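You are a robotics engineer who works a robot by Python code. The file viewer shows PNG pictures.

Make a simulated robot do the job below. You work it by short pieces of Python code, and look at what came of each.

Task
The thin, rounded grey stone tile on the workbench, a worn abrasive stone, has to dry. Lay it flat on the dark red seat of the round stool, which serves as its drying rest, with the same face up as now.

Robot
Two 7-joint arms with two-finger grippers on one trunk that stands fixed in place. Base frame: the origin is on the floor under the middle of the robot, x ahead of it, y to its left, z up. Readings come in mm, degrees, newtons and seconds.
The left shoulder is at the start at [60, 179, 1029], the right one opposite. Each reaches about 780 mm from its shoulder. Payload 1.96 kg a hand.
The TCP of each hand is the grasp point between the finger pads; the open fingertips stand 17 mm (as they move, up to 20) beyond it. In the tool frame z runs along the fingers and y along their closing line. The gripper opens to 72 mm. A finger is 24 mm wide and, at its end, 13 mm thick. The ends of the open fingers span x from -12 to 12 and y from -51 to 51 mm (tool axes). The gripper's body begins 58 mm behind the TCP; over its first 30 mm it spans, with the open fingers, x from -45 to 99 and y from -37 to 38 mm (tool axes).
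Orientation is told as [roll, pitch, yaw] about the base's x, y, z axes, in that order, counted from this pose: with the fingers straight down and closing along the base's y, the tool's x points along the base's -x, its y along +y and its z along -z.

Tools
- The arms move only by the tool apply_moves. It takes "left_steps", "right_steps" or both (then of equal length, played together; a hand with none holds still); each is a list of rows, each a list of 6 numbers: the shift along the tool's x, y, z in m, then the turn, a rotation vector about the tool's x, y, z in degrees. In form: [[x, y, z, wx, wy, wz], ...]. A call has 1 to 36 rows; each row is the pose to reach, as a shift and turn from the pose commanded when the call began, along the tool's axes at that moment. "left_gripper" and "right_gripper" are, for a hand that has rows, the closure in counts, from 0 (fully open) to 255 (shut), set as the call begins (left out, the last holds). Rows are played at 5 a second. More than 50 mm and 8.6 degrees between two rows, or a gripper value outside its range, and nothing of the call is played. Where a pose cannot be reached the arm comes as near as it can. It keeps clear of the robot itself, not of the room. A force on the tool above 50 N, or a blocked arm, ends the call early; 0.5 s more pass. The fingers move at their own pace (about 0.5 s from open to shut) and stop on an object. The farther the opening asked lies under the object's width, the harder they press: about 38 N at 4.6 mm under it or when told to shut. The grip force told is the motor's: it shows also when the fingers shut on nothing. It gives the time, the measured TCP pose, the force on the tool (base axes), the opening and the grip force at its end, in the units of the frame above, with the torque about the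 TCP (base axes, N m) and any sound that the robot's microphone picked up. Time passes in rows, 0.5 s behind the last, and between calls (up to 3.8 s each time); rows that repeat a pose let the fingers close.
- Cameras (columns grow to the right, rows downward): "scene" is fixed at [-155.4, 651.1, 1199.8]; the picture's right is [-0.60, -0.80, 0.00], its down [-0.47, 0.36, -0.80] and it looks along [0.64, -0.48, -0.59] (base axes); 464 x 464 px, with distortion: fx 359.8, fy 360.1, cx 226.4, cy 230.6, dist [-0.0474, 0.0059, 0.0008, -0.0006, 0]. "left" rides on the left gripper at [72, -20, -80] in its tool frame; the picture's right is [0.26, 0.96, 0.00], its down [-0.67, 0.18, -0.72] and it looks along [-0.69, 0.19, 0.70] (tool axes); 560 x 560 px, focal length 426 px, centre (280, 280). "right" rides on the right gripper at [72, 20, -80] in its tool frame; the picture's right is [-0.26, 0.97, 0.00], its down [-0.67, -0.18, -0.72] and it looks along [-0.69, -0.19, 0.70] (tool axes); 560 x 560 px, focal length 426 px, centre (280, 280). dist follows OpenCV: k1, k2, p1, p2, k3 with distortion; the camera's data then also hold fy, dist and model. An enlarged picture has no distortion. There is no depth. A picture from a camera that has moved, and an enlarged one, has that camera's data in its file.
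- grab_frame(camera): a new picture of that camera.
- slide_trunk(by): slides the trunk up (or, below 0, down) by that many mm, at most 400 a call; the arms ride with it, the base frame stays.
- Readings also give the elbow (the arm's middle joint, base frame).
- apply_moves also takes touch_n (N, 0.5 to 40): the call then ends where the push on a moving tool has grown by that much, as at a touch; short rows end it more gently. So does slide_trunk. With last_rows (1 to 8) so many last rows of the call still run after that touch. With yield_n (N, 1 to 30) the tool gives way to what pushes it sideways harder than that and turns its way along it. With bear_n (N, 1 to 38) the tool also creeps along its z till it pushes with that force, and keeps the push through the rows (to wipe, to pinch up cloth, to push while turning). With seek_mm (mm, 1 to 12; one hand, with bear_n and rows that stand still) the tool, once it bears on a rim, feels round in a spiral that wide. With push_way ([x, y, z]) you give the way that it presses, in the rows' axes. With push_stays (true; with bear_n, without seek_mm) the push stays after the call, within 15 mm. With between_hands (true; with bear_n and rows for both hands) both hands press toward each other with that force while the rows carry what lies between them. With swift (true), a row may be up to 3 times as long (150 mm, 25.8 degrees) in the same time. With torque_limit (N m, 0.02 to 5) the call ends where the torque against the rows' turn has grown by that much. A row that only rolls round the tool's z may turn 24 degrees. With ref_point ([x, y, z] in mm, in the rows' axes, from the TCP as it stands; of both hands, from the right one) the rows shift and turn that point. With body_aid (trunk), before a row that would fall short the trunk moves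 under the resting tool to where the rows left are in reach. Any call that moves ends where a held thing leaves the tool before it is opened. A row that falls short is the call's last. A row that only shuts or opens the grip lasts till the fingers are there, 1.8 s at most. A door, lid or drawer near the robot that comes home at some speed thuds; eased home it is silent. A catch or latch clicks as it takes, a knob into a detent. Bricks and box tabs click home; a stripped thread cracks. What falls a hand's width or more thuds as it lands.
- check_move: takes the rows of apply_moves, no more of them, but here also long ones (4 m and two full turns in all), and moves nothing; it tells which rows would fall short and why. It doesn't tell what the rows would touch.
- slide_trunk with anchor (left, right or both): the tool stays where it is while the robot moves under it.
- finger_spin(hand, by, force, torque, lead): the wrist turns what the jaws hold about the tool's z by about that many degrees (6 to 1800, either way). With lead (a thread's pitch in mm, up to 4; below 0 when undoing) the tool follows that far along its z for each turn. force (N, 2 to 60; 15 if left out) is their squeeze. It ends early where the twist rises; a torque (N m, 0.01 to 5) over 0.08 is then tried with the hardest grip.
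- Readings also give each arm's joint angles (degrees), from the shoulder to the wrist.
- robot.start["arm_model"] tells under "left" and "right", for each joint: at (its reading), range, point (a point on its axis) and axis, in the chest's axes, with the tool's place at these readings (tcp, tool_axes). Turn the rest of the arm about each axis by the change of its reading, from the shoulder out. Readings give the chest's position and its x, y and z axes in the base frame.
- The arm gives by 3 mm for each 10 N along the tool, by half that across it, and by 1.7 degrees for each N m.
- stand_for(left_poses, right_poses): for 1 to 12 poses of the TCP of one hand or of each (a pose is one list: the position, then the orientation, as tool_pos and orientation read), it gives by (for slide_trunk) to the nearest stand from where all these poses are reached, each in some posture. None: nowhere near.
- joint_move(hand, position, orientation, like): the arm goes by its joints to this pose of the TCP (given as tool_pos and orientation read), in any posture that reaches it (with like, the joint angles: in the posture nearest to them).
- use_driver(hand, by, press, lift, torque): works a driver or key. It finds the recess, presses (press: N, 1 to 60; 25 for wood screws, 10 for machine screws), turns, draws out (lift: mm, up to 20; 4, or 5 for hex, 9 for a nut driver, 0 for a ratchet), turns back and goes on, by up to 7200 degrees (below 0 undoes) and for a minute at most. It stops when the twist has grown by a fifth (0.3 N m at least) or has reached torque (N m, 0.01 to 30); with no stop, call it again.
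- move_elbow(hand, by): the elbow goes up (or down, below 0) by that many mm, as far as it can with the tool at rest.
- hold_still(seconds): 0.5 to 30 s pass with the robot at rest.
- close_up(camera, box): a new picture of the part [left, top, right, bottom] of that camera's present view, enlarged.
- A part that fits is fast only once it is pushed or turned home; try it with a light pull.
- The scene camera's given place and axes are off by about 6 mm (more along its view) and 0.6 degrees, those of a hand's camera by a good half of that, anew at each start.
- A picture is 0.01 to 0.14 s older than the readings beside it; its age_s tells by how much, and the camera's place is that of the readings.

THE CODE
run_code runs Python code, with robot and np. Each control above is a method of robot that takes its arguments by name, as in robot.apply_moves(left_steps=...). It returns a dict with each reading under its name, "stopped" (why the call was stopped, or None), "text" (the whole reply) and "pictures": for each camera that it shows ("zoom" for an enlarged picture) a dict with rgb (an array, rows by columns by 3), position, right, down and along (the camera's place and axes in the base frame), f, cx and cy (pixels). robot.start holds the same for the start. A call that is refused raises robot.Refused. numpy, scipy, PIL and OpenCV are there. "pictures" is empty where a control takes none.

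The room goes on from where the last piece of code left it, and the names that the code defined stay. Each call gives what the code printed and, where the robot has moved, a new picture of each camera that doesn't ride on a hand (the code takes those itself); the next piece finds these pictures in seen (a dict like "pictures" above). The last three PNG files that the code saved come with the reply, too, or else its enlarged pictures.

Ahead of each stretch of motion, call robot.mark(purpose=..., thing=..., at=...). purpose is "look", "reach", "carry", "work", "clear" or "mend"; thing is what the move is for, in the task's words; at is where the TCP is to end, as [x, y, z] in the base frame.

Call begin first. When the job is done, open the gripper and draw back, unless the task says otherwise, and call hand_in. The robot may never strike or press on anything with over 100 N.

Request:
begin()

```text
The code runs in /workdir/runs/start0.
t: 0.0
left_tool_pos: [445.8, 326.5, 889.4]
left_orientation: [0.0, 0.1, 0.0]
left_contact_force: [-0.2, 0.7, -0.4]
left_torque: [-0.02, 0.04, 0.02]
left_gripper_width: 71.8
left_finger_force: 0.1
left_joint angles: [21.7, 26.6, 0.9, 103.8, -0.5, 49.5, -20.6]
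left_elbow: [201.3, 233.5, 1252.5]
right_tool_pos: [448.5, -69.9, 931.1]
right_orientation: [-0.2, 0.0, 0.0]
right_contact_force: [-0.2, -0.3, 0.5]
right_torque: [0.0, 0.02, 0.03]
right_gripper_width: 71.8
right_finger_force: 0.1
right_joint angles: [-15.2, 19.9, 0.5, 105.1, -0.3, 54.9, 15.8]
right_elbow: [183.3, -144.9, 1270.7]
trunk travel left (down, up): [-574.0, 416.0]
chest position: [0.9, 0.6, 1029.2]
chest axes: [[1.0, 0.0, -0.0019], [0.0, 1.0, -0.0007], [0.0019, 0.0007, 1.0]]
at 0 s; pictures: scene
```

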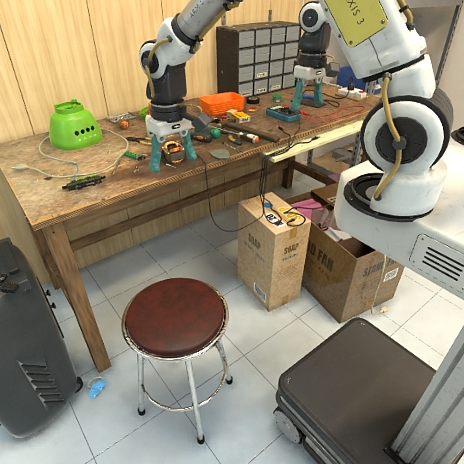

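```python
from PIL import Image
print(robot.start.keys())
print(robot.start['arm_model'])
def save(p,name,scale=1):
    im=Image.fromarray(np.asarray(p['rgb']).astype(np.uint8))
    if scale!=1: im=im.resize((int(im.width*scale),int(im.height*scale)),Image.LANCZOS)
    im.save(name)
L0=robot.grab_frame(camera='left')['pictures']['left']
R0=robot.grab_frame(camera='right')['pictures']['right']
r=robot.close_up(camera='scene',box=[100,60,290,250])
Z0=r['pictures']['zoom']
save(L0,'L0.png');save(R0,'R0.png');save(Z0,'Z0.png')
for p in (L0,R0,Z0): print({k:v for k,v in p.items() if k!='rgb'},p['rgb'].shape)
```

```text
dict_keys(['stopped', 'text', 't', 'left_tool_pos', 'left_orientation', 'left_contact_force', 'left_torque', 'left_gripper_width', 'left_finger_force', 'left_joint angles', 'left_elbow', 'right_tool_pos', 'right_orientation', 'right_contact_force', 'right_torque', 'right_gripper_width', 'right_finger_force', 'right_joint angles', 'right_elbow', 'trunk travel left (down, up)', 'chest position', 'chest axes', 'pictures', 'arm_model'])
{'left': {'at': [21.73, 26.62, 0.89, 103.82, -0.5, 49.53, -20.61], 'range': [[-129.0, 129.0], [-18.0, 155.0], [-147.0, 147.0], [2.0, 147.0], [-164.0, 164.0], [-115.0, 55.0], [-172.0, 172.0]], 'point': [[58.3, 177.9, -99.4], [58.1, 177.8, 0.6], [91.7, 191.2, 73.1], [198.9, 233.4, 226.8], [291.2, 268.4, 188.3], [443.2, 325.5, 50.5], [443.4, 325.6, -19.5]], 'axis': [[-0.0019, -0.0007, 1.0], [-0.3702, 0.9289, 0.0], [-0.4146, -0.1652, -0.8949], [-0.3573, 0.934, -0.0069], [-0.7137, -0.2682, 0.647], [-0.352, 0.936, -0.0003], [-0.0026, -0.0007, 1.0]], 'slides': [False, False, False, False, False, False, False], 'tcp': [443.7, 325.6, -137.5], 'tool_axes': [[-1.0, -0.0001, -0.0026], [-0.0001, 1.0, 0.0007], [0.0026, 0.0007, -1.0]]}, 'right':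 {'at': [-15.21, 19.93, 0.46, 105.06, -0.28, 54.95, 15.78], 'range': [[-129.0, 129.0], [-18.0, 155.0], [-147.0, 147.0], [2.0, 147.0], [-164.0, 164.0], [-115.0, 55.0], [-172.0, 172.0]], 'point': [[58.3, -179.2, -99.6], [58.1, -179.3, 0.4], [84.6, -172.1, 76.6], [177.7, -146.5, 242.6], [275.8, -119.0, 213.7], [443.9, -71.5, 92.0], [444.2, -71.5, 22.0]], 'axis': [[0.0019, 0.0007, -1.0], [-0.2623, 0.965, 0.0002], [0.3271, 0.0887, 0.9408], [-0.2696, 0.963, 0.0029], [0.7896, 0.2228, -0.5717], [-0.2723, 0.9622, -0.001], [0.0033, -0.0001, -1.0]], 'slides': [False, False, False, False, False, False, False], 'tcp': [444.5, -71.5, -96.0], 'tool_axes': [[-1.0, -0.0004, -0.0033], [-0.0004, 1.0, -0.0001], [0.0033, -0.0001, -1.0]]}}
{'position': array([375.6, 307.8, 968.7]), 'right': array([-2.621e-01,  9.650e-01,  2.000e-04]), 'down': array([0.6759, 0.1835, 0.7138]), 'along': array([ 0.6888,  0.1872, -0.7003]), 'f': 425.5, 'cx': 280.0, 'cy': 280.0, 'age_s': 0.046} (560, 560, 3)
{'position': array([ 375.7,  -50.5, 1011. ]), 'right': array([ 2.619e-01,  9.651e-01, -4.000e-04]), 'down': array([ 0.6743, -0.1827,  0.7155]), 'along': array([ 0.6905, -0.1876, -0.6986]), 'f': 425.5, 'cx': 280.0, 'cy': 280.0, 'age_s': 0.035} (560, 560, 3)
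{'position': array([-155.4,  651.1, 1199.8]), 'right': array([-0.6019, -0.7986,  0.    ]), 'down': array([-0.4748,  0.3579, -0.8041]), 'along': array([ 0.6421, -0.484 , -0.5946]), 'f': 865.2, 'cx': 308.8, 'cy': 417.0, 'age_s': 0.037} (464, 464, 3)
at 0 s; pictures: L0.png, R0.png, Z0.png
```

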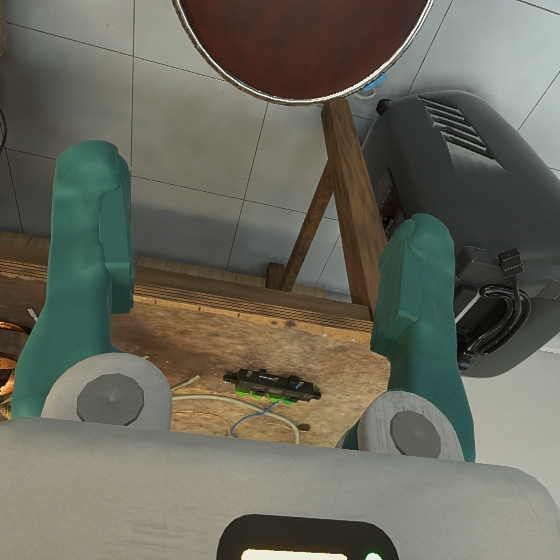

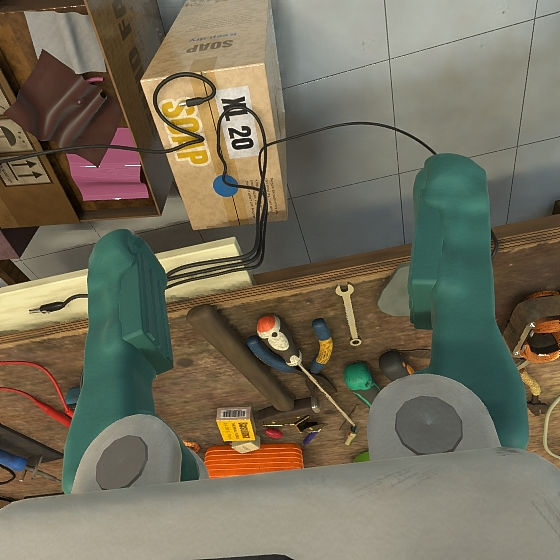

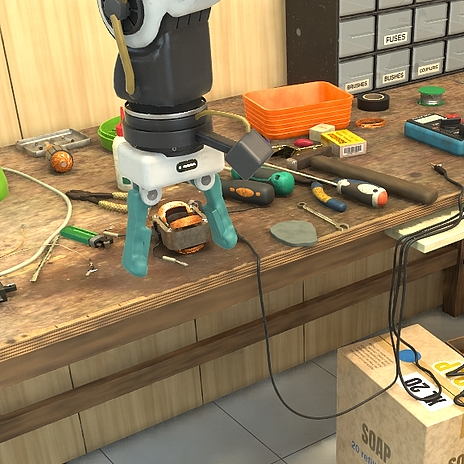

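```python
Z1=robot.close_up(camera='scene',box=[180,115,260,195])['pictures']['zoom']
Z2=robot.close_up(camera='right',box=[340,230,460,350])['pictures']['zoom']
Z3=robot.close_up(camera='scene',box=[105,250,245,390])['pictures']['zoom']
save(Z1,'Z1.png',2);save(Z2,'Z2.png',1.5);save(Z3,'Z3.png',2)
for p in (Z1,Z2,Z3): print({k:v for k,v in p.items() if k!='rgb'},p['rgb'].shape)
```

```text
{'position': array([-155.4,  651.1, 1199.8]), 'right': array([-0.6019, -0.7986,  0.    ]), 'down': array([-0.4748,  0.3579, -0.8041]), 'along': array([ 0.6421, -0.484 , -0.5946]), 'f': 2071.1, 'cx': 268.7, 'cy': 669.0, 'age_s': 0.037} (464, 464, 3)
{'position': array([ 375.7,  -50.5, 1011. ]), 'right': array([ 2.619e-01,  9.651e-01, -4.000e-04]), 'down': array([ 0.6743, -0.1827,  0.7155]), 'along': array([ 0.6905, -0.1876, -0.6986]), 'f': 1985.5, 'cx': -280.0, 'cy': 233.3, 'age_s': 0.035} (560, 560, 3)
{'position': array([-155.4,  651.1, 1199.8]), 'right': array([-0.6019, -0.7986,  0.    ]), 'down': array([-0.4748,  0.3579, -0.8041]), 'along': array([ 0.6421, -0.484 , -0.5946]), 'f': 1176.3, 'cx': 402.3, 'cy': -63.4, 'age_s': 0.037} (464, 464, 3)
at 0 s; pictures: Z1.png, Z2.png, Z3.png
```

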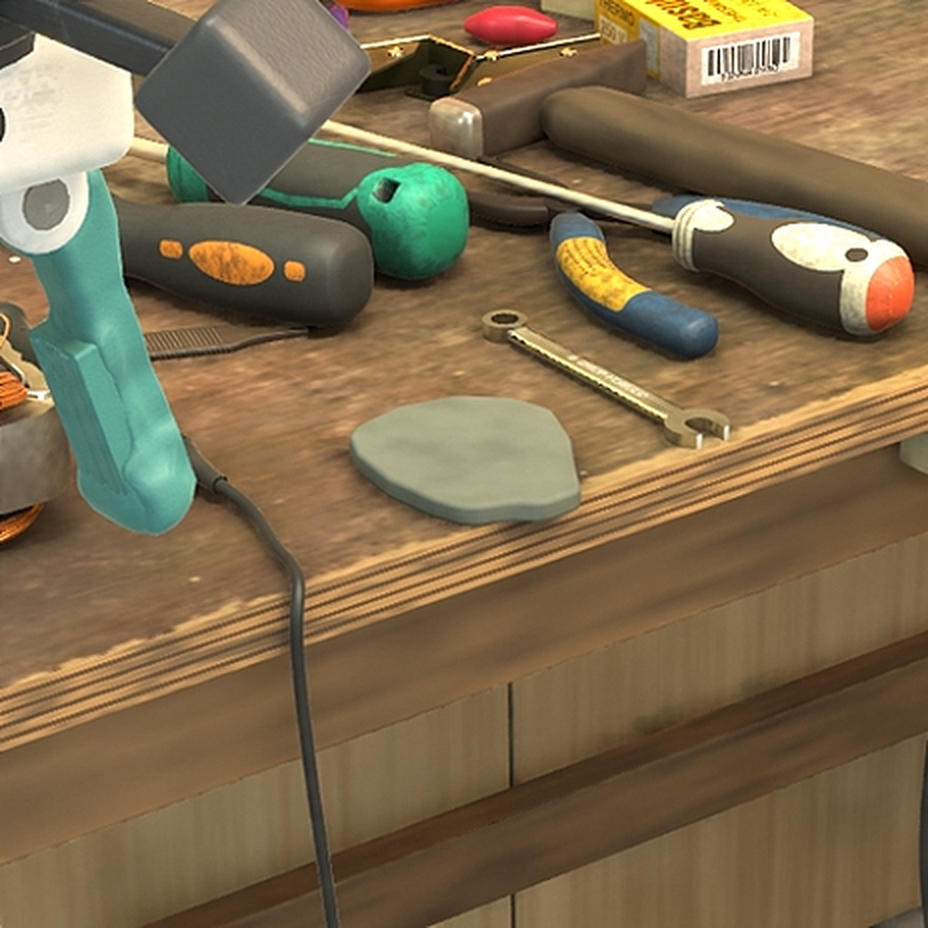

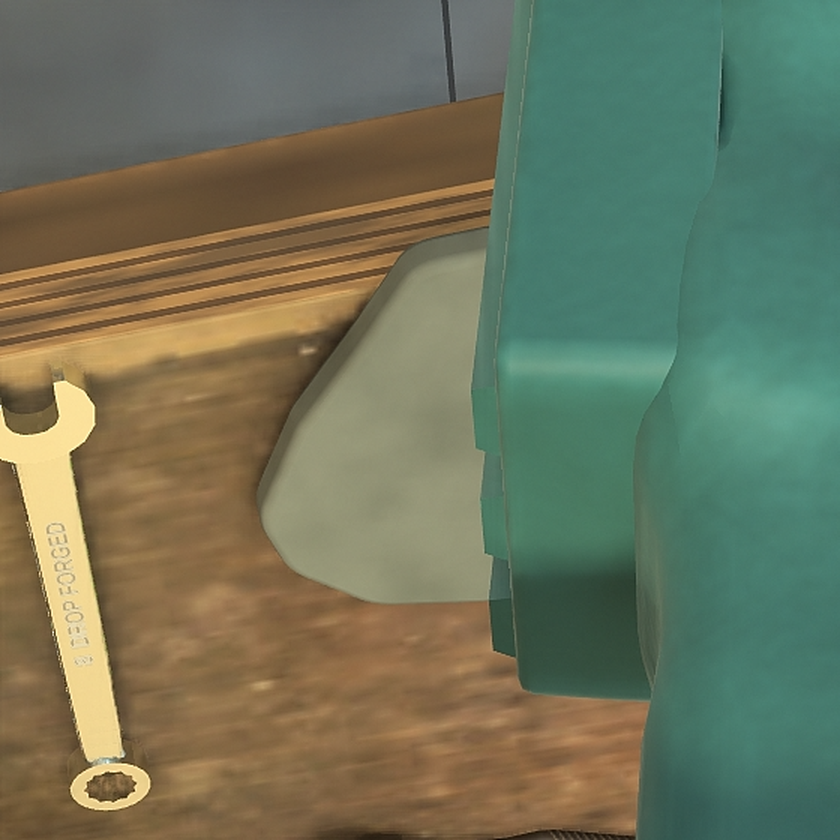

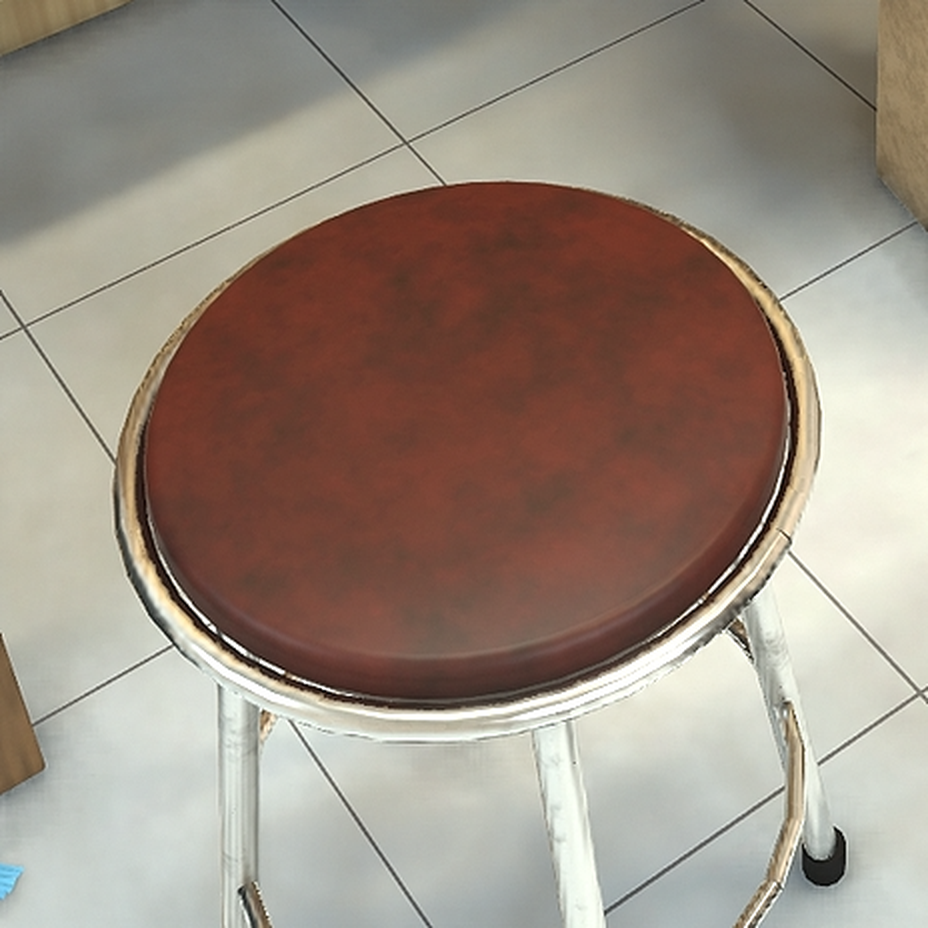

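```python
def ray(p,u,v):
    d=p['along']+p['right']*(u-p['cx'])/p['f']+p['down']*(v-p['cy'])/p.get('fy',p['f'])
    return np.array(p['position'],float),d/np.linalg.norm(d)
def tri(*rs):
    A=np.zeros((3,3));b=np.zeros(3)
    for o,d in rs:
        M=np.eye(3)-np.outer(d,d);A+=M;b+=M@o
    x=np.linalg.solve(A,b)
    return x,[round(float(np.linalg.norm(np.cross(x-o,d))),1) for o,d in rs]
def onz(p,u,v,z):
    o,d=ray(p,u,v);return o+d*(z-o[2])/d[2]
def proj(p,X):
    d=np.array(X)-p['position'];z=d@p['along']
    return np.array([p['cx']+p['f']*(d@p['right'])/z,p['cy']+p['f']*(d@p['down'])/z])
np.set_printoptions(precision=1,suppress=True)
print('ring',tri(ray(Z1,504/2,319/2),ray(Z2,110/1.5,787/1.5)))
print('jaw',tri(ray(Z1,697/2,418/2),ray(Z2,30/1.5,432/1.5)))
print('crumb',tri(ray(Z1,583/2,473/2),ray(Z2,308/1.5,350/1.5)))
print('sd end',tri(ray(Z1,892/2,293/2),ray(R0,266,324)))
```

```text
ring (array([823.8, -73.6, 691.9]), [0.8, 0.8])
jaw (array([726.3, -72.4, 693.3]), [0.2, 0.2])
crumb (array([723.7, -28.2, 689. ]), [0.2, 0.2])
sd end (array([ 751. , -169.3,  699.6]), [0.4, 0.4])
at 0 s; pictures: none, as the robot has not moved
```

```python
import cv2
def topview(p,z,xr,yr,s=4,grid=20):
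    # image up = +x, image left = +y
    xs=np.arange(xr[1],xr[0],-1/s);ys=np.arange(yr[1],yr[0],-1/s)
    X,Y=np.meshgrid(xs,ys,indexing='ij')
    D=np.stack([X,Y,np.full_like(X,z)],-1)-p['position']
    zz=D@p['along']
    u=p['cx']+p['f']*(D@p['right'])/zz;v=p['cy']+p['f']*(D@p['down'])/zz
    im=cv2.remap(np.ascontiguousarray(p['rgb']).astype(np.uint8),(u-0.5).astype(np.float32),(v-0.5).astype(np.float32),cv2.INTER_CUBIC)
    if grid:
        ov=im.copy()
        for x in range(int(np.ceil(xr[0]/grid))*grid,int(xr[1]),grid):
            r=int((xr[1]-x)*s);cv2.line(ov,(0,r),(im.shape[1],r),(0,255,255),1);cv2.putText(im,str(x),(2,r-2),0,0.4,(255,255,255),1);cv2.putText(ov,str(x),(2,r-2),0,0.4,(255,255,255),1)
        for y in range(int(np.ceil(yr[0]/grid))*grid,int(yr[1]),grid):
            c=int((yr[1]-y)*s);cv2.line(ov,(c,0),(c,im.shape[0]),(0,255,255),1);cv2.putText(im,str(y),(c+2,12),0,0.4,(255,255,255),1);cv2.putText(ov,str(y),(c+2,12),0,0.4,(255,255,255),1)
        im=cv2.addWeighted(im,0.7,ov,0.3,0)
    return im
a=topview(Z1,696,(670,860),(-100,100));b=topview(Z2,696,(670,860),(-100,100))
Image.fromarray(np.hstack([a,b])).save('top.png')
Z4=robot.close_up(camera='scene',box=[200,135,240,175])['pictures']['zoom']
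save(Z4,'Z4.png',2)
Z5=robot.close_up(camera='scene',box=[140,100,340,300])['pictures']['zoom']
save(Z5,'Z5.png',2)
```

```text
at 0 s; pictures: top.png, Z4.png, Z5.png
```

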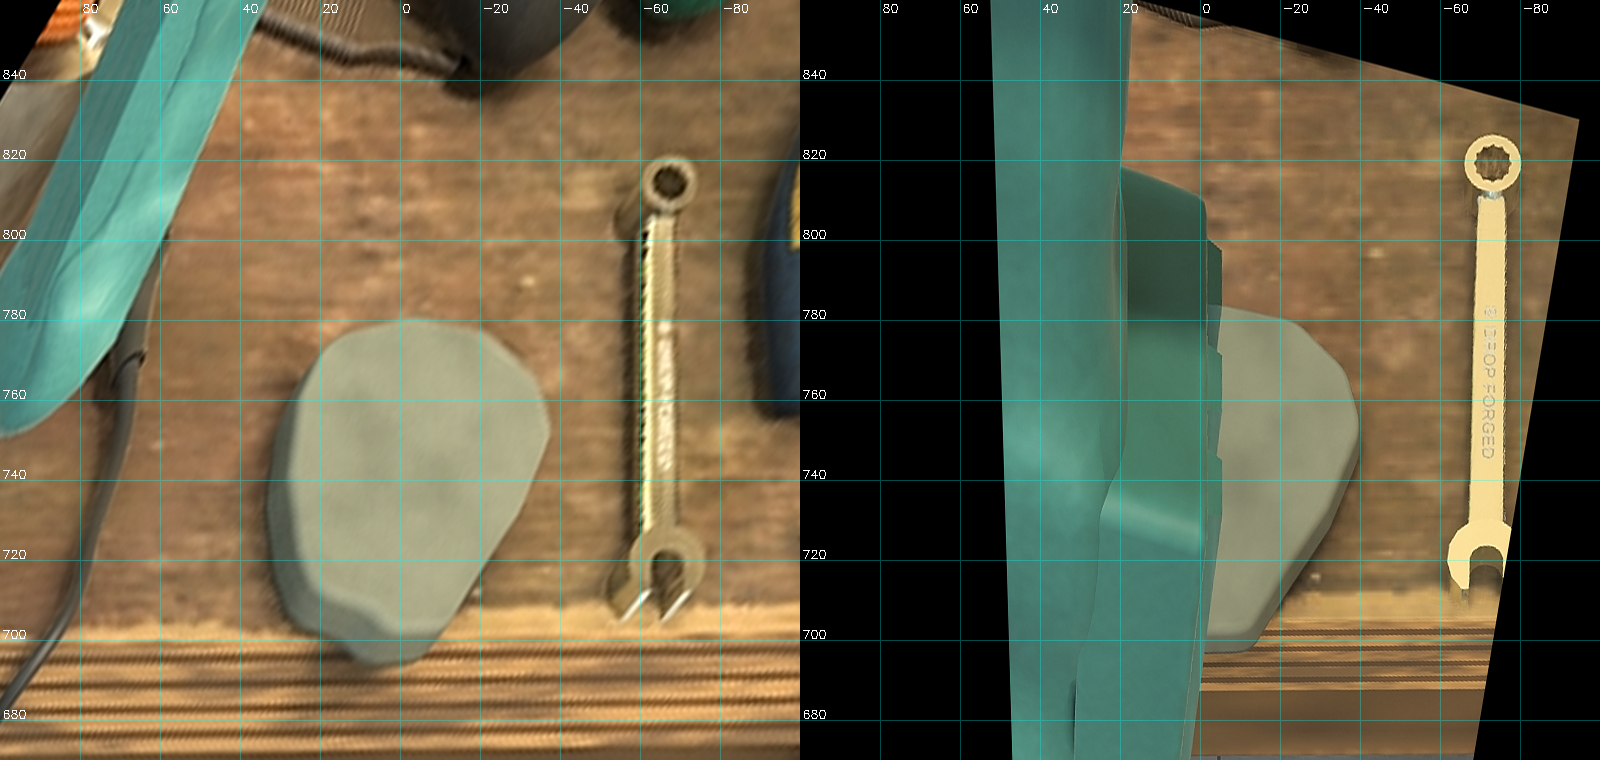

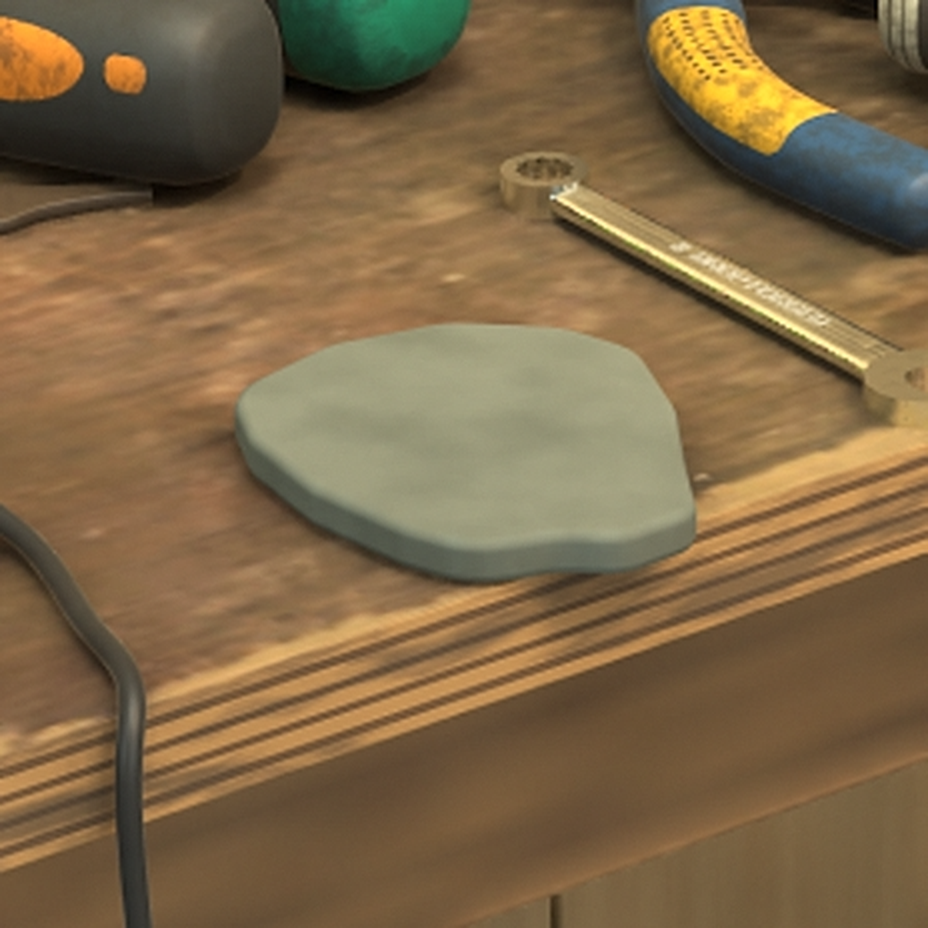

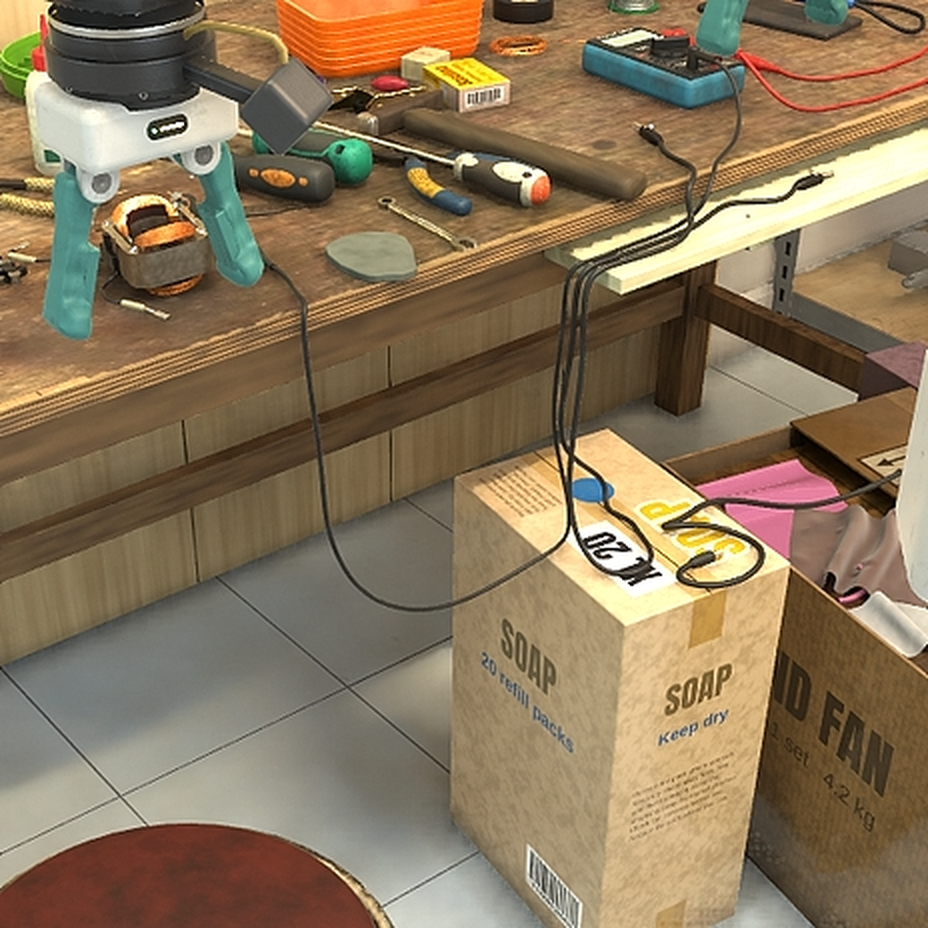

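```python
F1=robot.close_up(camera='scene',box=[140,115,205,180])['pictures']['zoom']
F2=robot.close_up(camera='left',box=[0,120,220,340])['pictures']['zoom']
F3=robot.close_up(camera='left',box=[320,190,520,390])['pictures']['zoom']
F4=robot.close_up(camera='scene',box=[280,65,335,120])['pictures']['zoom']
Image.fromarray(np.hstack([cv2.resize(F1['rgb'],(800,800),interpolation=cv2.INTER_CUBIC),cv2.resize(F4['rgb'],(800,800),interpolation=cv2.INTER_CUBIC)])).save('F1.png')
Image.fromarray(np.hstack([cv2.resize(F2['rgb'],(840,840),interpolation=cv2.INTER_CUBIC),cv2.resize(F3['rgb'],(840,840),interpolation=cv2.INTER_CUBIC)])).save('F2.png')
S0=robot.close_up(camera='scene',box=[0,0,464,464])['pictures']['zoom']
save(S0,'S0.png',2)
```

```text
at 0 s; pictures: F1.png, F2.png, S0.png
```

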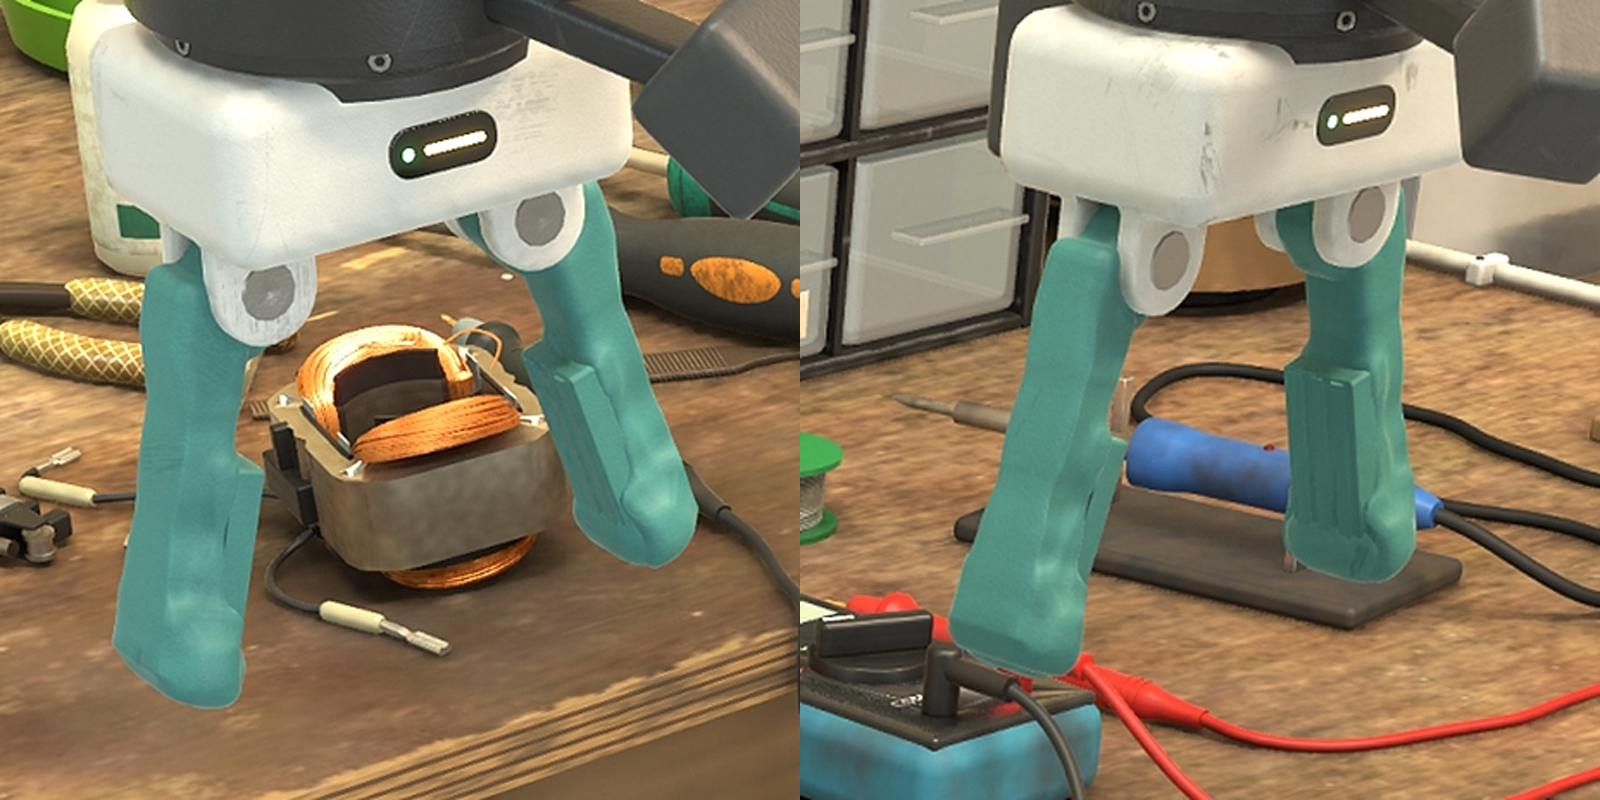

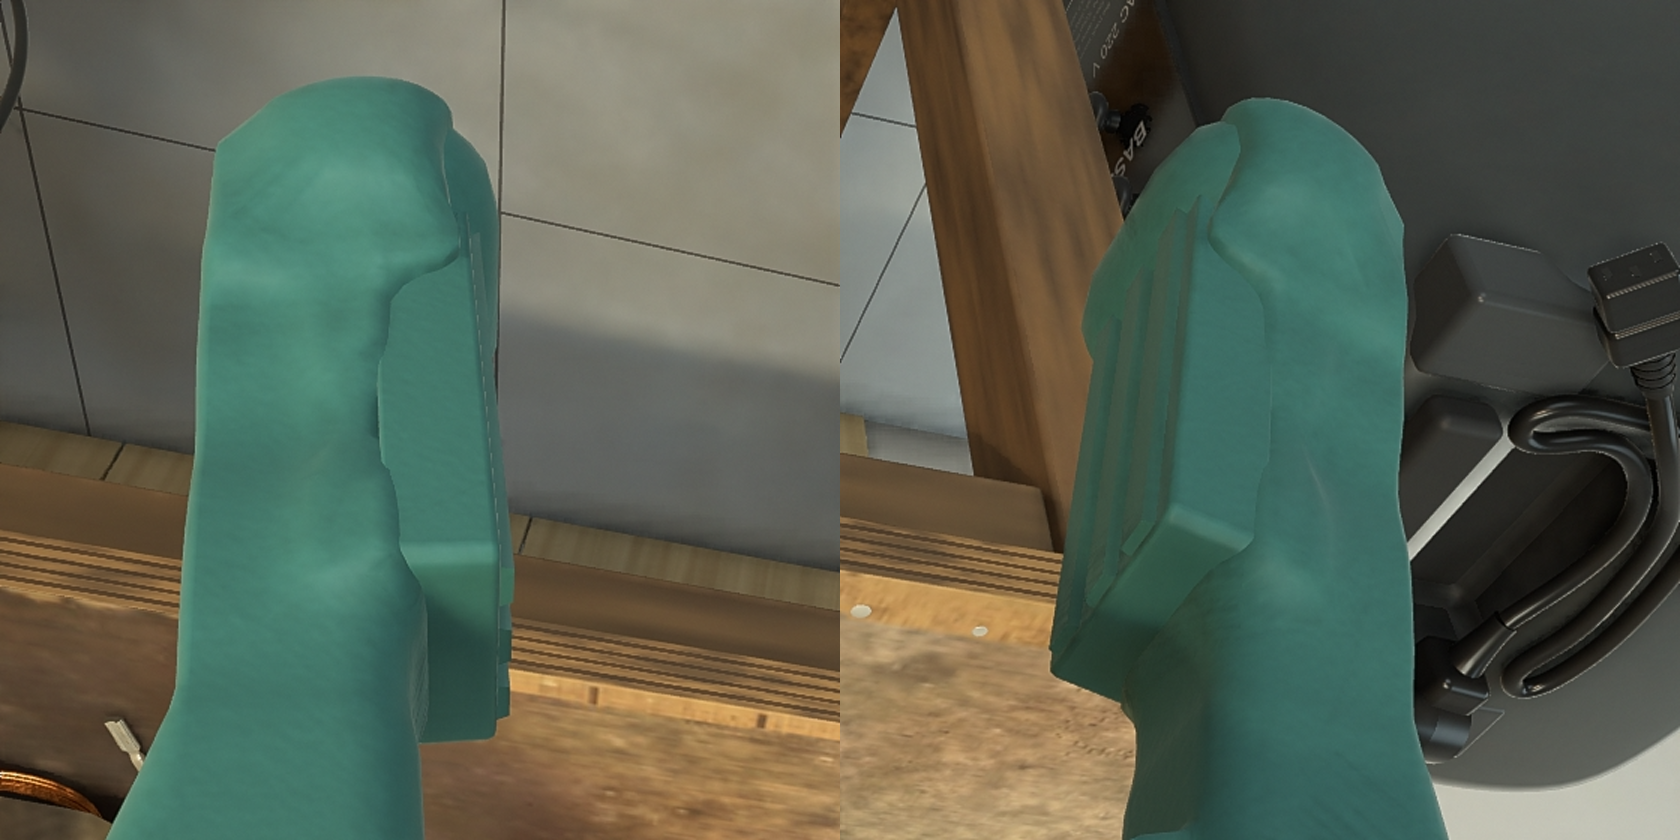

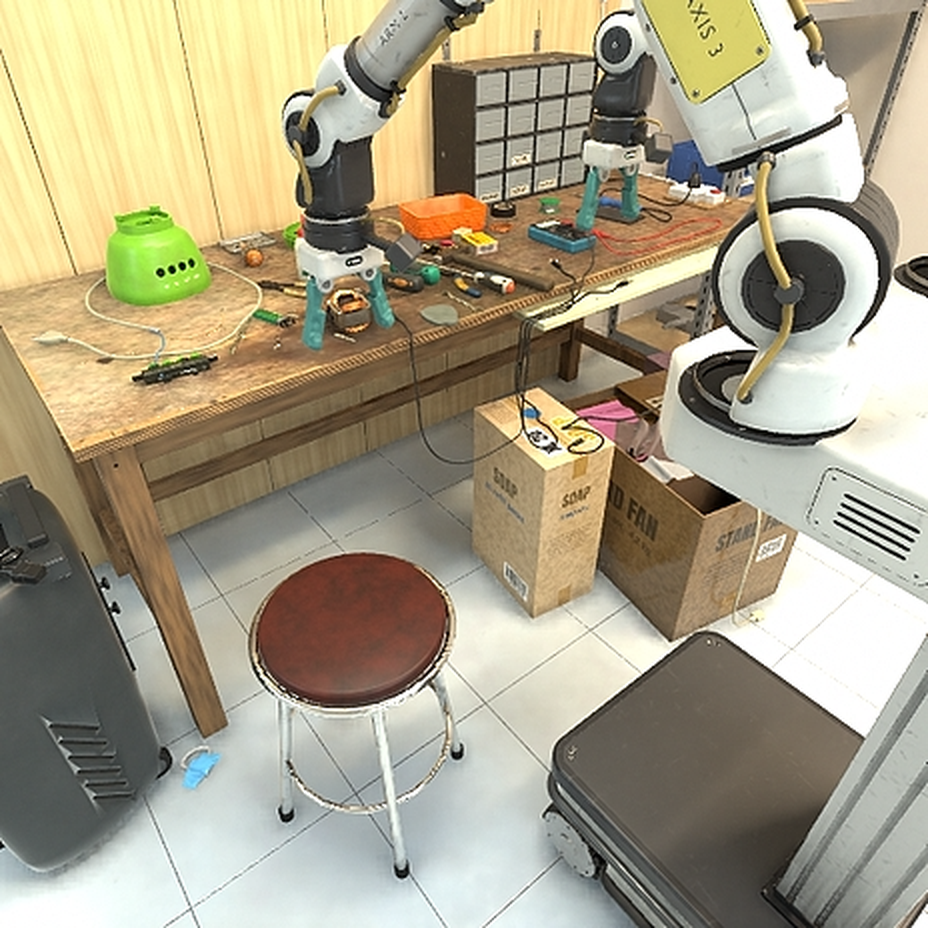

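```python
from scipy.spatial.transform import Rotation as Ro
from scipy.optimize import least_squares
R0t=np.diag([-1.,1,-1])
def Rof(o): return Ro.from_euler('xyz',o,degrees=True).as_matrix()@R0t
def Oof(R): return Ro.from_matrix(R@R0t.T).as_euler('xyz',degrees=True)
st=robot.start
def intool(p,pos,ori,my=False,mx=False):
    R=Rof(ori);q=dict(p);M=np.diag([-1 if mx else 1,-1 if my else 1,1.])
    q['position']=M@R.T@(p['position']-np.array(pos))
    for k in('right','down','along'): q[k]=M@R.T@p[k]
    return q
lp,lo=st['left_tool_pos'],st['left_orientation']
A=intool(F2,lp,lo,my=True);B=intool(F3,lp,lo)
print(B['position'],intool(R0,st['right_tool_pos'],st['right_orientation'])['position'])
for n,a,b in [('pad near top',(495,545),(335,505)),('pad far top',(495,738),(212,672)),('bulge',(458,248),(370,235)),('pad side base',(402,545),(412,540)),('ridge end',(468,212),(360,195)),('tip',(370,76),(420,97))]:
    print(n,tri(ray(A,a[0]/1.5,a[1]/1.5),ray(B,b[0]/1.5,b[1]/1.5)))
print('pivot',tri(ray(intool(L0,lp,lo,my=True),110,401),ray(intool(L0,lp,lo),415,430)))
ZS=robot.close_up(camera='left',box=[160,0,450,290])['pictures']['zoom']
save(ZS,'ZS.png',2)
G2=robot.close_up(camera='right',box=[340,130,560,350])['pictures']['zoom']
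G3=robot.close_up(camera='right',box=[40,200,240,400])['pictures']['zoom']
Image.fromarray(np.hstack([cv2.resize(G3['rgb'],(840,840),interpolation=cv2.INTER_CUBIC),cv2.resize(G2['rgb'],(840,840),interpolation=cv2.INTER_CUBIC)])).save('F2.png')
```

```text
[ 70.3 -18.7 -79.2] [ 72.8  19.1 -80. ]
pad near top (array([-5.3, 34.9, -5.8]), [0.3, 0.3])
pad far top (array([-23.5,  34.4,  -6.4]), [0.4, 0.4])
bulge (array([-6.3, 44.8, 24.4]), [0.3, 0.3])
pad side base (array([-5.5, 40. , -7.3]), [0.2, 0.2])
ridge end (array([-6.8, 45.5, 29.9]), [0.3, 0.3])
tip (array([-12.3,  59.9,  54.7]), [0.5, 0.5])
pivot (array([ -3.1,  29.6, -41.3]), [0.9, 0.9])
at 0 s; pictures: ZS.png, F2.png
```

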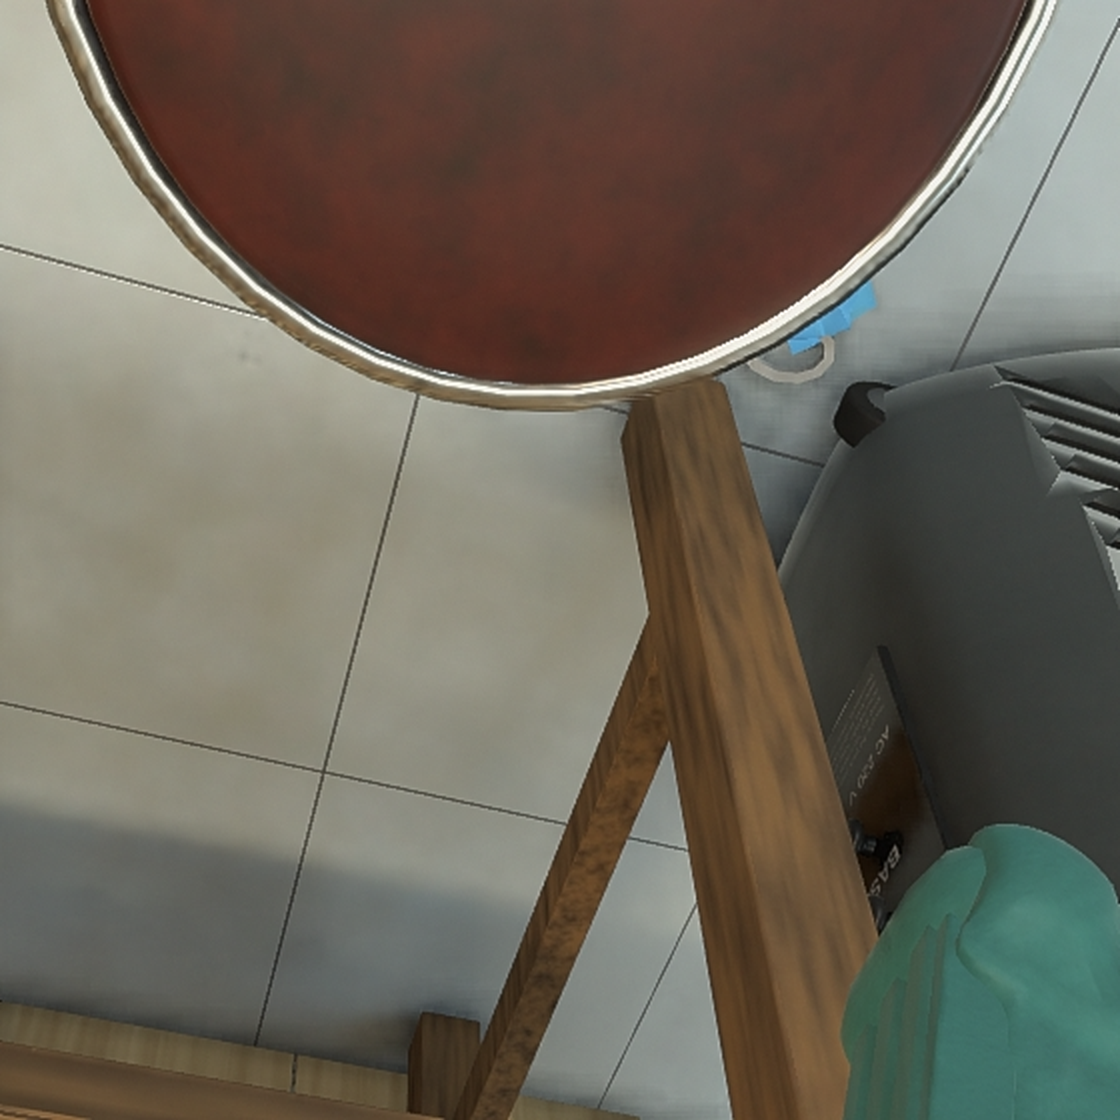

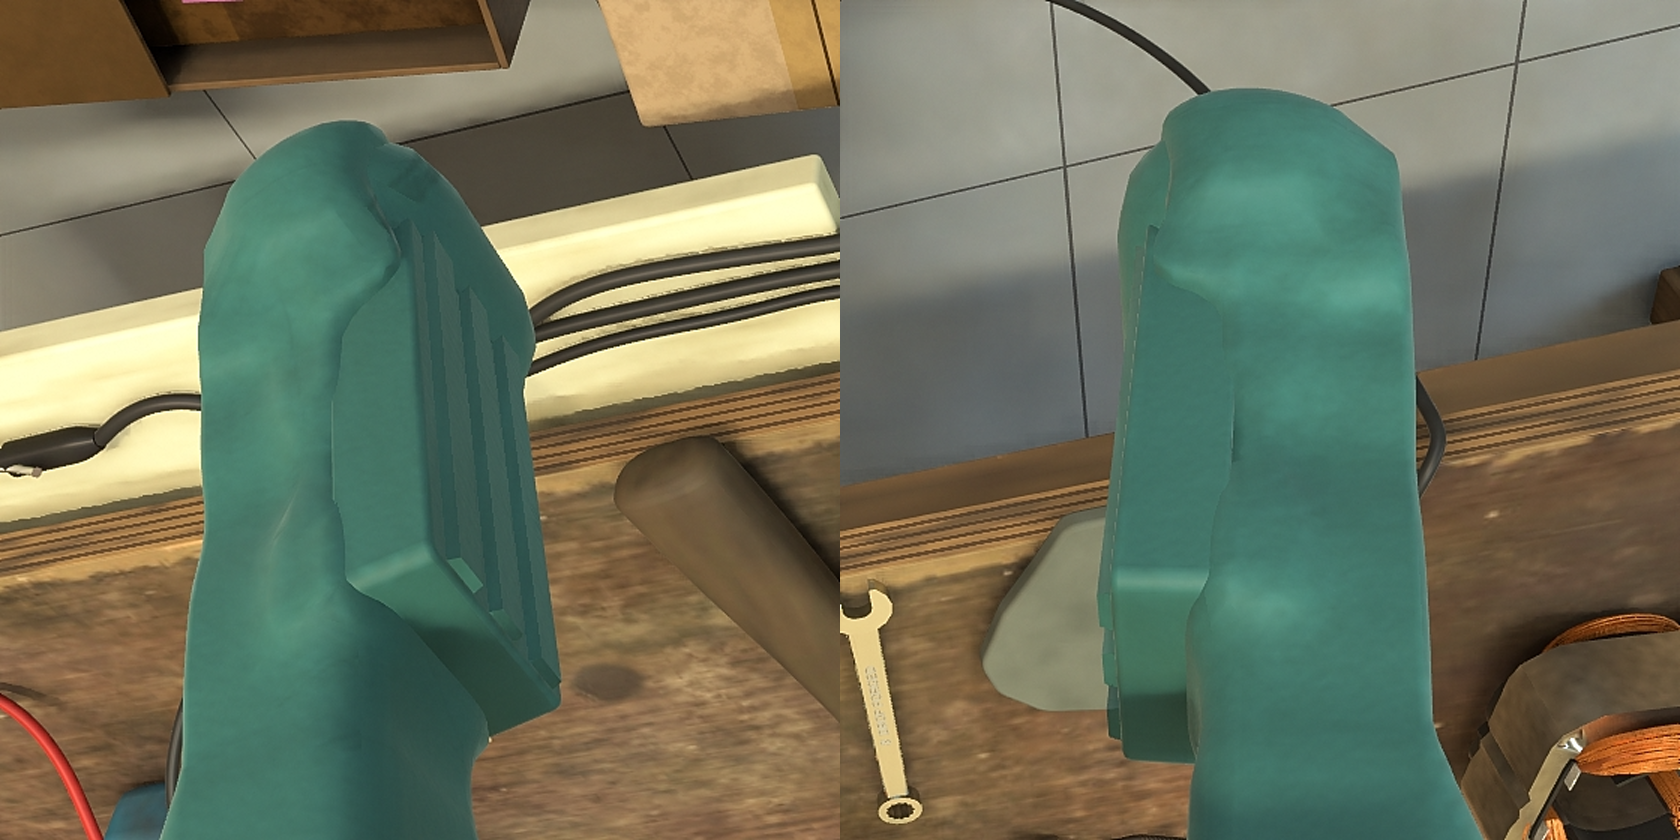

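```python
# stool: outer edge of red seat (far silhouettes) and top edge
pz3=[(500,181),(400,191),(300,230),(230,285),(170,365),(148,440),(600,193),(680,228),(750,297),(783,380),(786,420)]
pz3top=[(430,657),(320,640),(235,595),(540,643),(650,598),(730,530)]
pzs=[(88,0),(130,110),(200,215),(300,305),(420,365),(540,384),(660,368),(780,318),(880,240),(960,140),(1028,0)]
def res(q):
    cx,cy,z,r=q;out=[]
    for u,v in pz3:
        X=onz(Z3,u/2,v/2,z-4);out.append(np.hypot(X[0]-cx,X[1]-cy)-r)
    for u,v in pz3top:
        X=onz(Z3,u/2,v/2,z-1);out.append(np.hypot(X[0]-cx,X[1]-cy)-(r-3))
    for u,v in pzs:
        X=onz(ZS,u/2,v/2,z-6);out.append(np.hypot(X[0]-cx,X[1]-cy)-r-1)
    return out
s=least_squares(res,[300,380,480,140]);print('stool',s.x,np.array(s.fun))
for u,v in [(286,818),(402,874),(458,755)]: print('foot',onz(S0,u/2,v/2,0))
print('bench leg',onz(S0,228/2,726/2,0),onz(S0,203/2,738/2,0))
print('soap top corner',tri(ray(Z5,593/2,489/2),ray(R0,225,185)))
for u,v in [(455,478),(610,430),(790,568),(625,625)]: print(onz(Z5,u/2,v/2,430))
am=st['arm_model']
def fk(q,hand='left',dz=0,full=False):
    m=am[hand];T=np.eye(4);pts=[]
    for i in range(7):
        a=np.array(m['axis'][i]);a/=np.linalg.norm(a);p=np.array(m['point'][i])
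        pts.append((T@np.r_[p,1])[:3])
        R=Ro.from_rotvec(a*np.radians(q[i]-m['at'][i])).as_matrix()
        Ti=np.eye(4);Ti[:3,:3]=R;Ti[:3,3]=p-R@p;T=T@Ti
    C=np.array(st['chest axes']).T;c=np.array(st['chest position'])+[0,0,dz]
    P=C@(T@np.r_[m['tcp'],1])[:3]+c;R=C@T[:3,:3]@np.array(m['tool_axes']).T
    if full: return P,R,[C@p+c for p in pts]
    return P,R
print(fk(st['left_joint angles']))
def ik(P,R,q0,dz=0,hand='left',w=0.003):
    rg=np.array(am[hand]['range'])
    def f(q):
        p,r=fk(q,hand,dz)
        return np.r_[p-P,np.degrees(Ro.from_matrix(r@R.T).as_rotvec())*5,w*(q-np.array(q0))]
    s=least_squares(f,np.clip(q0,rg[:,0]+1,rg[:,1]-1),bounds=(rg[:,0],rg[:,1]))
    return s.x,np.linalg.norm(s.fun[:6])
for dz in (-100,-150,-200):
  for th in (40,43,45,48,52):
    R=Rof([0,-th,-28]);P=np.array([747,-3,692])-R@np.array([9,0,13.])
    q,e=ik(P,R,[-15,70,0,40,0,20,10],dz)
    print(dz,th,P,q,round(e,1))
```

```text
stool [460.6 360.5 434.6 131.5] [ 0.1  2.8  3.7  2.3  3.1  3.9 -0.4 -1.6 -2.9 -1.5 -0.   0.   0.8  1.2
 -0.3  0.6  1.1  3.1  2.7  0.9 -1.5 -3.  -4.  -4.3 -3.  -1.8 -1.2 -0.7]
foot [489.  521.7   0. ]
foot [294.1 412.2   0. ]
foot [402.9 214.9   0. ]
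bench leg [716.7 532.1   0. ] [721.1 579.9   0. ]
soap top corner (array([ 735.6, -240.5,  406. ]), [3.3, 3.3])
[ 798.4 -128.5  430. ]
[ 777.6 -293.5  430. ]
[ 527.9 -259.7  430. ]
[ 552.3 -100.2  430. ]
(array([444.7, 325.9, 890.9]), array([[-1.,  0.,  0.],
       [ 0.,  1.,  0.],
       [-0.,  0., -1.]]))
-100 40 [745.7  -2.3 707.7] [ -9.3  90.9  22.9  13.6  -9.7  37.3 -21.3] 10.0
-100 43 [745.   -1.9 707.6] [ -9.3  91.4  20.3  13.6  -4.3  34.5 -24. ] 3.8
-100 45 [744.5  -1.7 707.6] [ -9.5  90.   14.3  16.7   4.8  31.2 -27.3] 0.0
-100 48 [743.8  -1.3 707.4] [ -5.5  84.4  21.4  30.3  -0.4  21.5 -28.7] 0.0
-100 52 [742.8  -0.8 707.1] [ -1.3  82.8  29.   38.2  -7.1  13.6 -29.1] 0.0
-150 40 [745.7  -2.3 707.7] [ -9.5  86.   20.7  13.6  -8.   42.3 -20.1] 5.9
-150 43 [745.   -1.9 707.6] [ -9.6  82.8  12.3  20.1   3.8  36.5 -23.6] 0.0
-150 45 [744.5  -1.7 707.6] [ -7.4  78.5  15.9  29.6   1.6  29.9 -24.5] 0.0
-150 48 [743.8  -1.3 707.4] [ -4.6  75.8  20.4  37.2  -1.2  22.9 -25.5] 0.0
-150 52 [742.8  -0.8 707.1] [ -0.8  74.5  26.7  44.1  -6.3  15.3 -25.8] 0.0
-200 40 [745.7  -2.3 707.7] [ -9.7  81.1  19.4  13.6  -7.2  47.1 -18.9] 5.6
-200 43 [745.   -1.9 707.6] [ -9.4  76.7  11.6  22.5   3.5  40.2 -21.9] 0.0
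-200 45 [744.5  -1.7 707.6] [ -7.5  72.7  14.6  31.2   2.1  33.8 -22.8] 0.0
-200 48 [743.8  -1.3 707.4] [ -5.   69.7  18.6  39.    0.1  26.9 -23.8] 0.0
-200 52 [742.8  -0.8 707.1] [ -1.3  67.9  24.3  46.1  -3.6  19.1 -24.4] 0.0
at 0 s; pictures: none, as the robot has not moved
```

```python
outl=[(237,408),(247,388),(290,366),(340,344),(400,331),(450,323),(500,324),(560,328),(600,338),(635,352),(655,378),(675,408),(682,450),(690,485),(696,514),(680,526),(650,535),(620,541),(590,541),(555,537),(525,540),(490,549),(460,550),(430,544),(380,522),(320,493),(285,465),(250,435)]
P4=np.array([onz(Z4,u/2,v/2,694) for u,v in outl])[:,:2]
def centroid(P):
    x,y=P.T;x1,y1=np.roll(x,-1),np.roll(y,-1);c=x*y1-x1*y;A=c.sum()/2
    return np.array([((x+x1)*c).sum(),((y+y1)*c).sum()])/(6*A),abs(A)
C,Ar=centroid(P4);print(C,Ar)
for a in range(0,50,4):
    n=np.array([np.sin(np.radians(a)),np.cos(np.radians(a))]);t=np.array([n[1],-n[0]])
    s_=(P4-C)@n;tt=(P4-C)@t
    print(a,round(s_.max()-s_.min(),1),'L',round(s_.max(),1),round(tt[s_.argmax()],1),'R',round(s_.min(),1),round(tt[s_.argmin()],1))
# thickness
X=onz(Z4,465/2,546/2,694)
for h in (5,6,7,8): print(h,proj(Z4,X-[0,0,h])*2)
a=topview(Z4,694,(685,805),(-70,50),s=7,grid=10);b=topview(Z2,694,(685,805),(-70,50),s=7,grid=10)
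for im in (a,b):
    for x,y in P4: cv2.circle(im,(int((50-y)*7),int((805-x)*7)),2,(255,0,0),-1)
    cv2.circle(im,(int((50-C[1])*7),int((805-C[0])*7)),4,(255,0,0),-1)
Image.fromarray(np.hstack([a,b])).save('top.png')
CB=robot.close_up(camera='scene',box=[135,90,225,180])['pictures']['zoom']
im=cv2.resize(CB['rgb'],None,fx=2,fy=2,interpolation=cv2.INTER_CUBIC)
Rl=Rof(lo)
cr=np.array([.26,.96,0]);cd=np.array([-.67,.18,-.72]);ca=np.array([-.69,.19,.70]);cp=np.array([72,-20,-80.])
for i in(-1,1):
  for j in(-1,1):
    for k in(-3,-28):
      X=np.array(lp)+Rl@(cp+14*i*cr+14*j*cd+k*ca);u=proj(CB,X)*2;cv2.circle(im,(int(u[0]),int(u[1])),3,(255,0,0),-1)
    for y in(38,51):
      X=np.array(lp)+Rl@np.array([12*i,y*j,17.]);u=proj(CB,X)*2;cv2.circle(im,(int(u[0]),int(u[1])),3,(255,255,0),-1)
Image.fromarray(im).save('CB.png')
```

```text
[747.3  -5.6] 3865.8945953249013
0 65.2 L 30.5 -2.9 R -34.7 8.8
4 64.2 L 30.2 -5.0 R -34.0 11.2
8 63.0 L 29.9 3.7 R -33.1 13.5
12 62.7 L 30.6 13.1 R -32.1 15.8
16 62.4 L 31.5 10.9 R -30.9 18.0
20 61.8 L 32.2 8.7 R -29.7 10.5
24 62.1 L 32.8 16.0 R -29.3 1.7
28 62.9 L 33.8 13.7 R -29.1 3.7
32 63.5 L 34.7 11.3 R -28.8 5.7
36 65.8 L 35.4 8.8 R -30.4 -28.2
40 68.2 L 35.9 6.4 R -32.3 -26.0
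44 70.3 L 36.3 3.8 R -34.1 -23.6
48 72.2 L 36.6 8.4 R -35.6 -21.2
5 [465.8 578.9]
6 [465.9 585.4]
7 [465.9 591.9]
8 [466.  598.4]
at 0 s; pictures: top.png, CB.png
```

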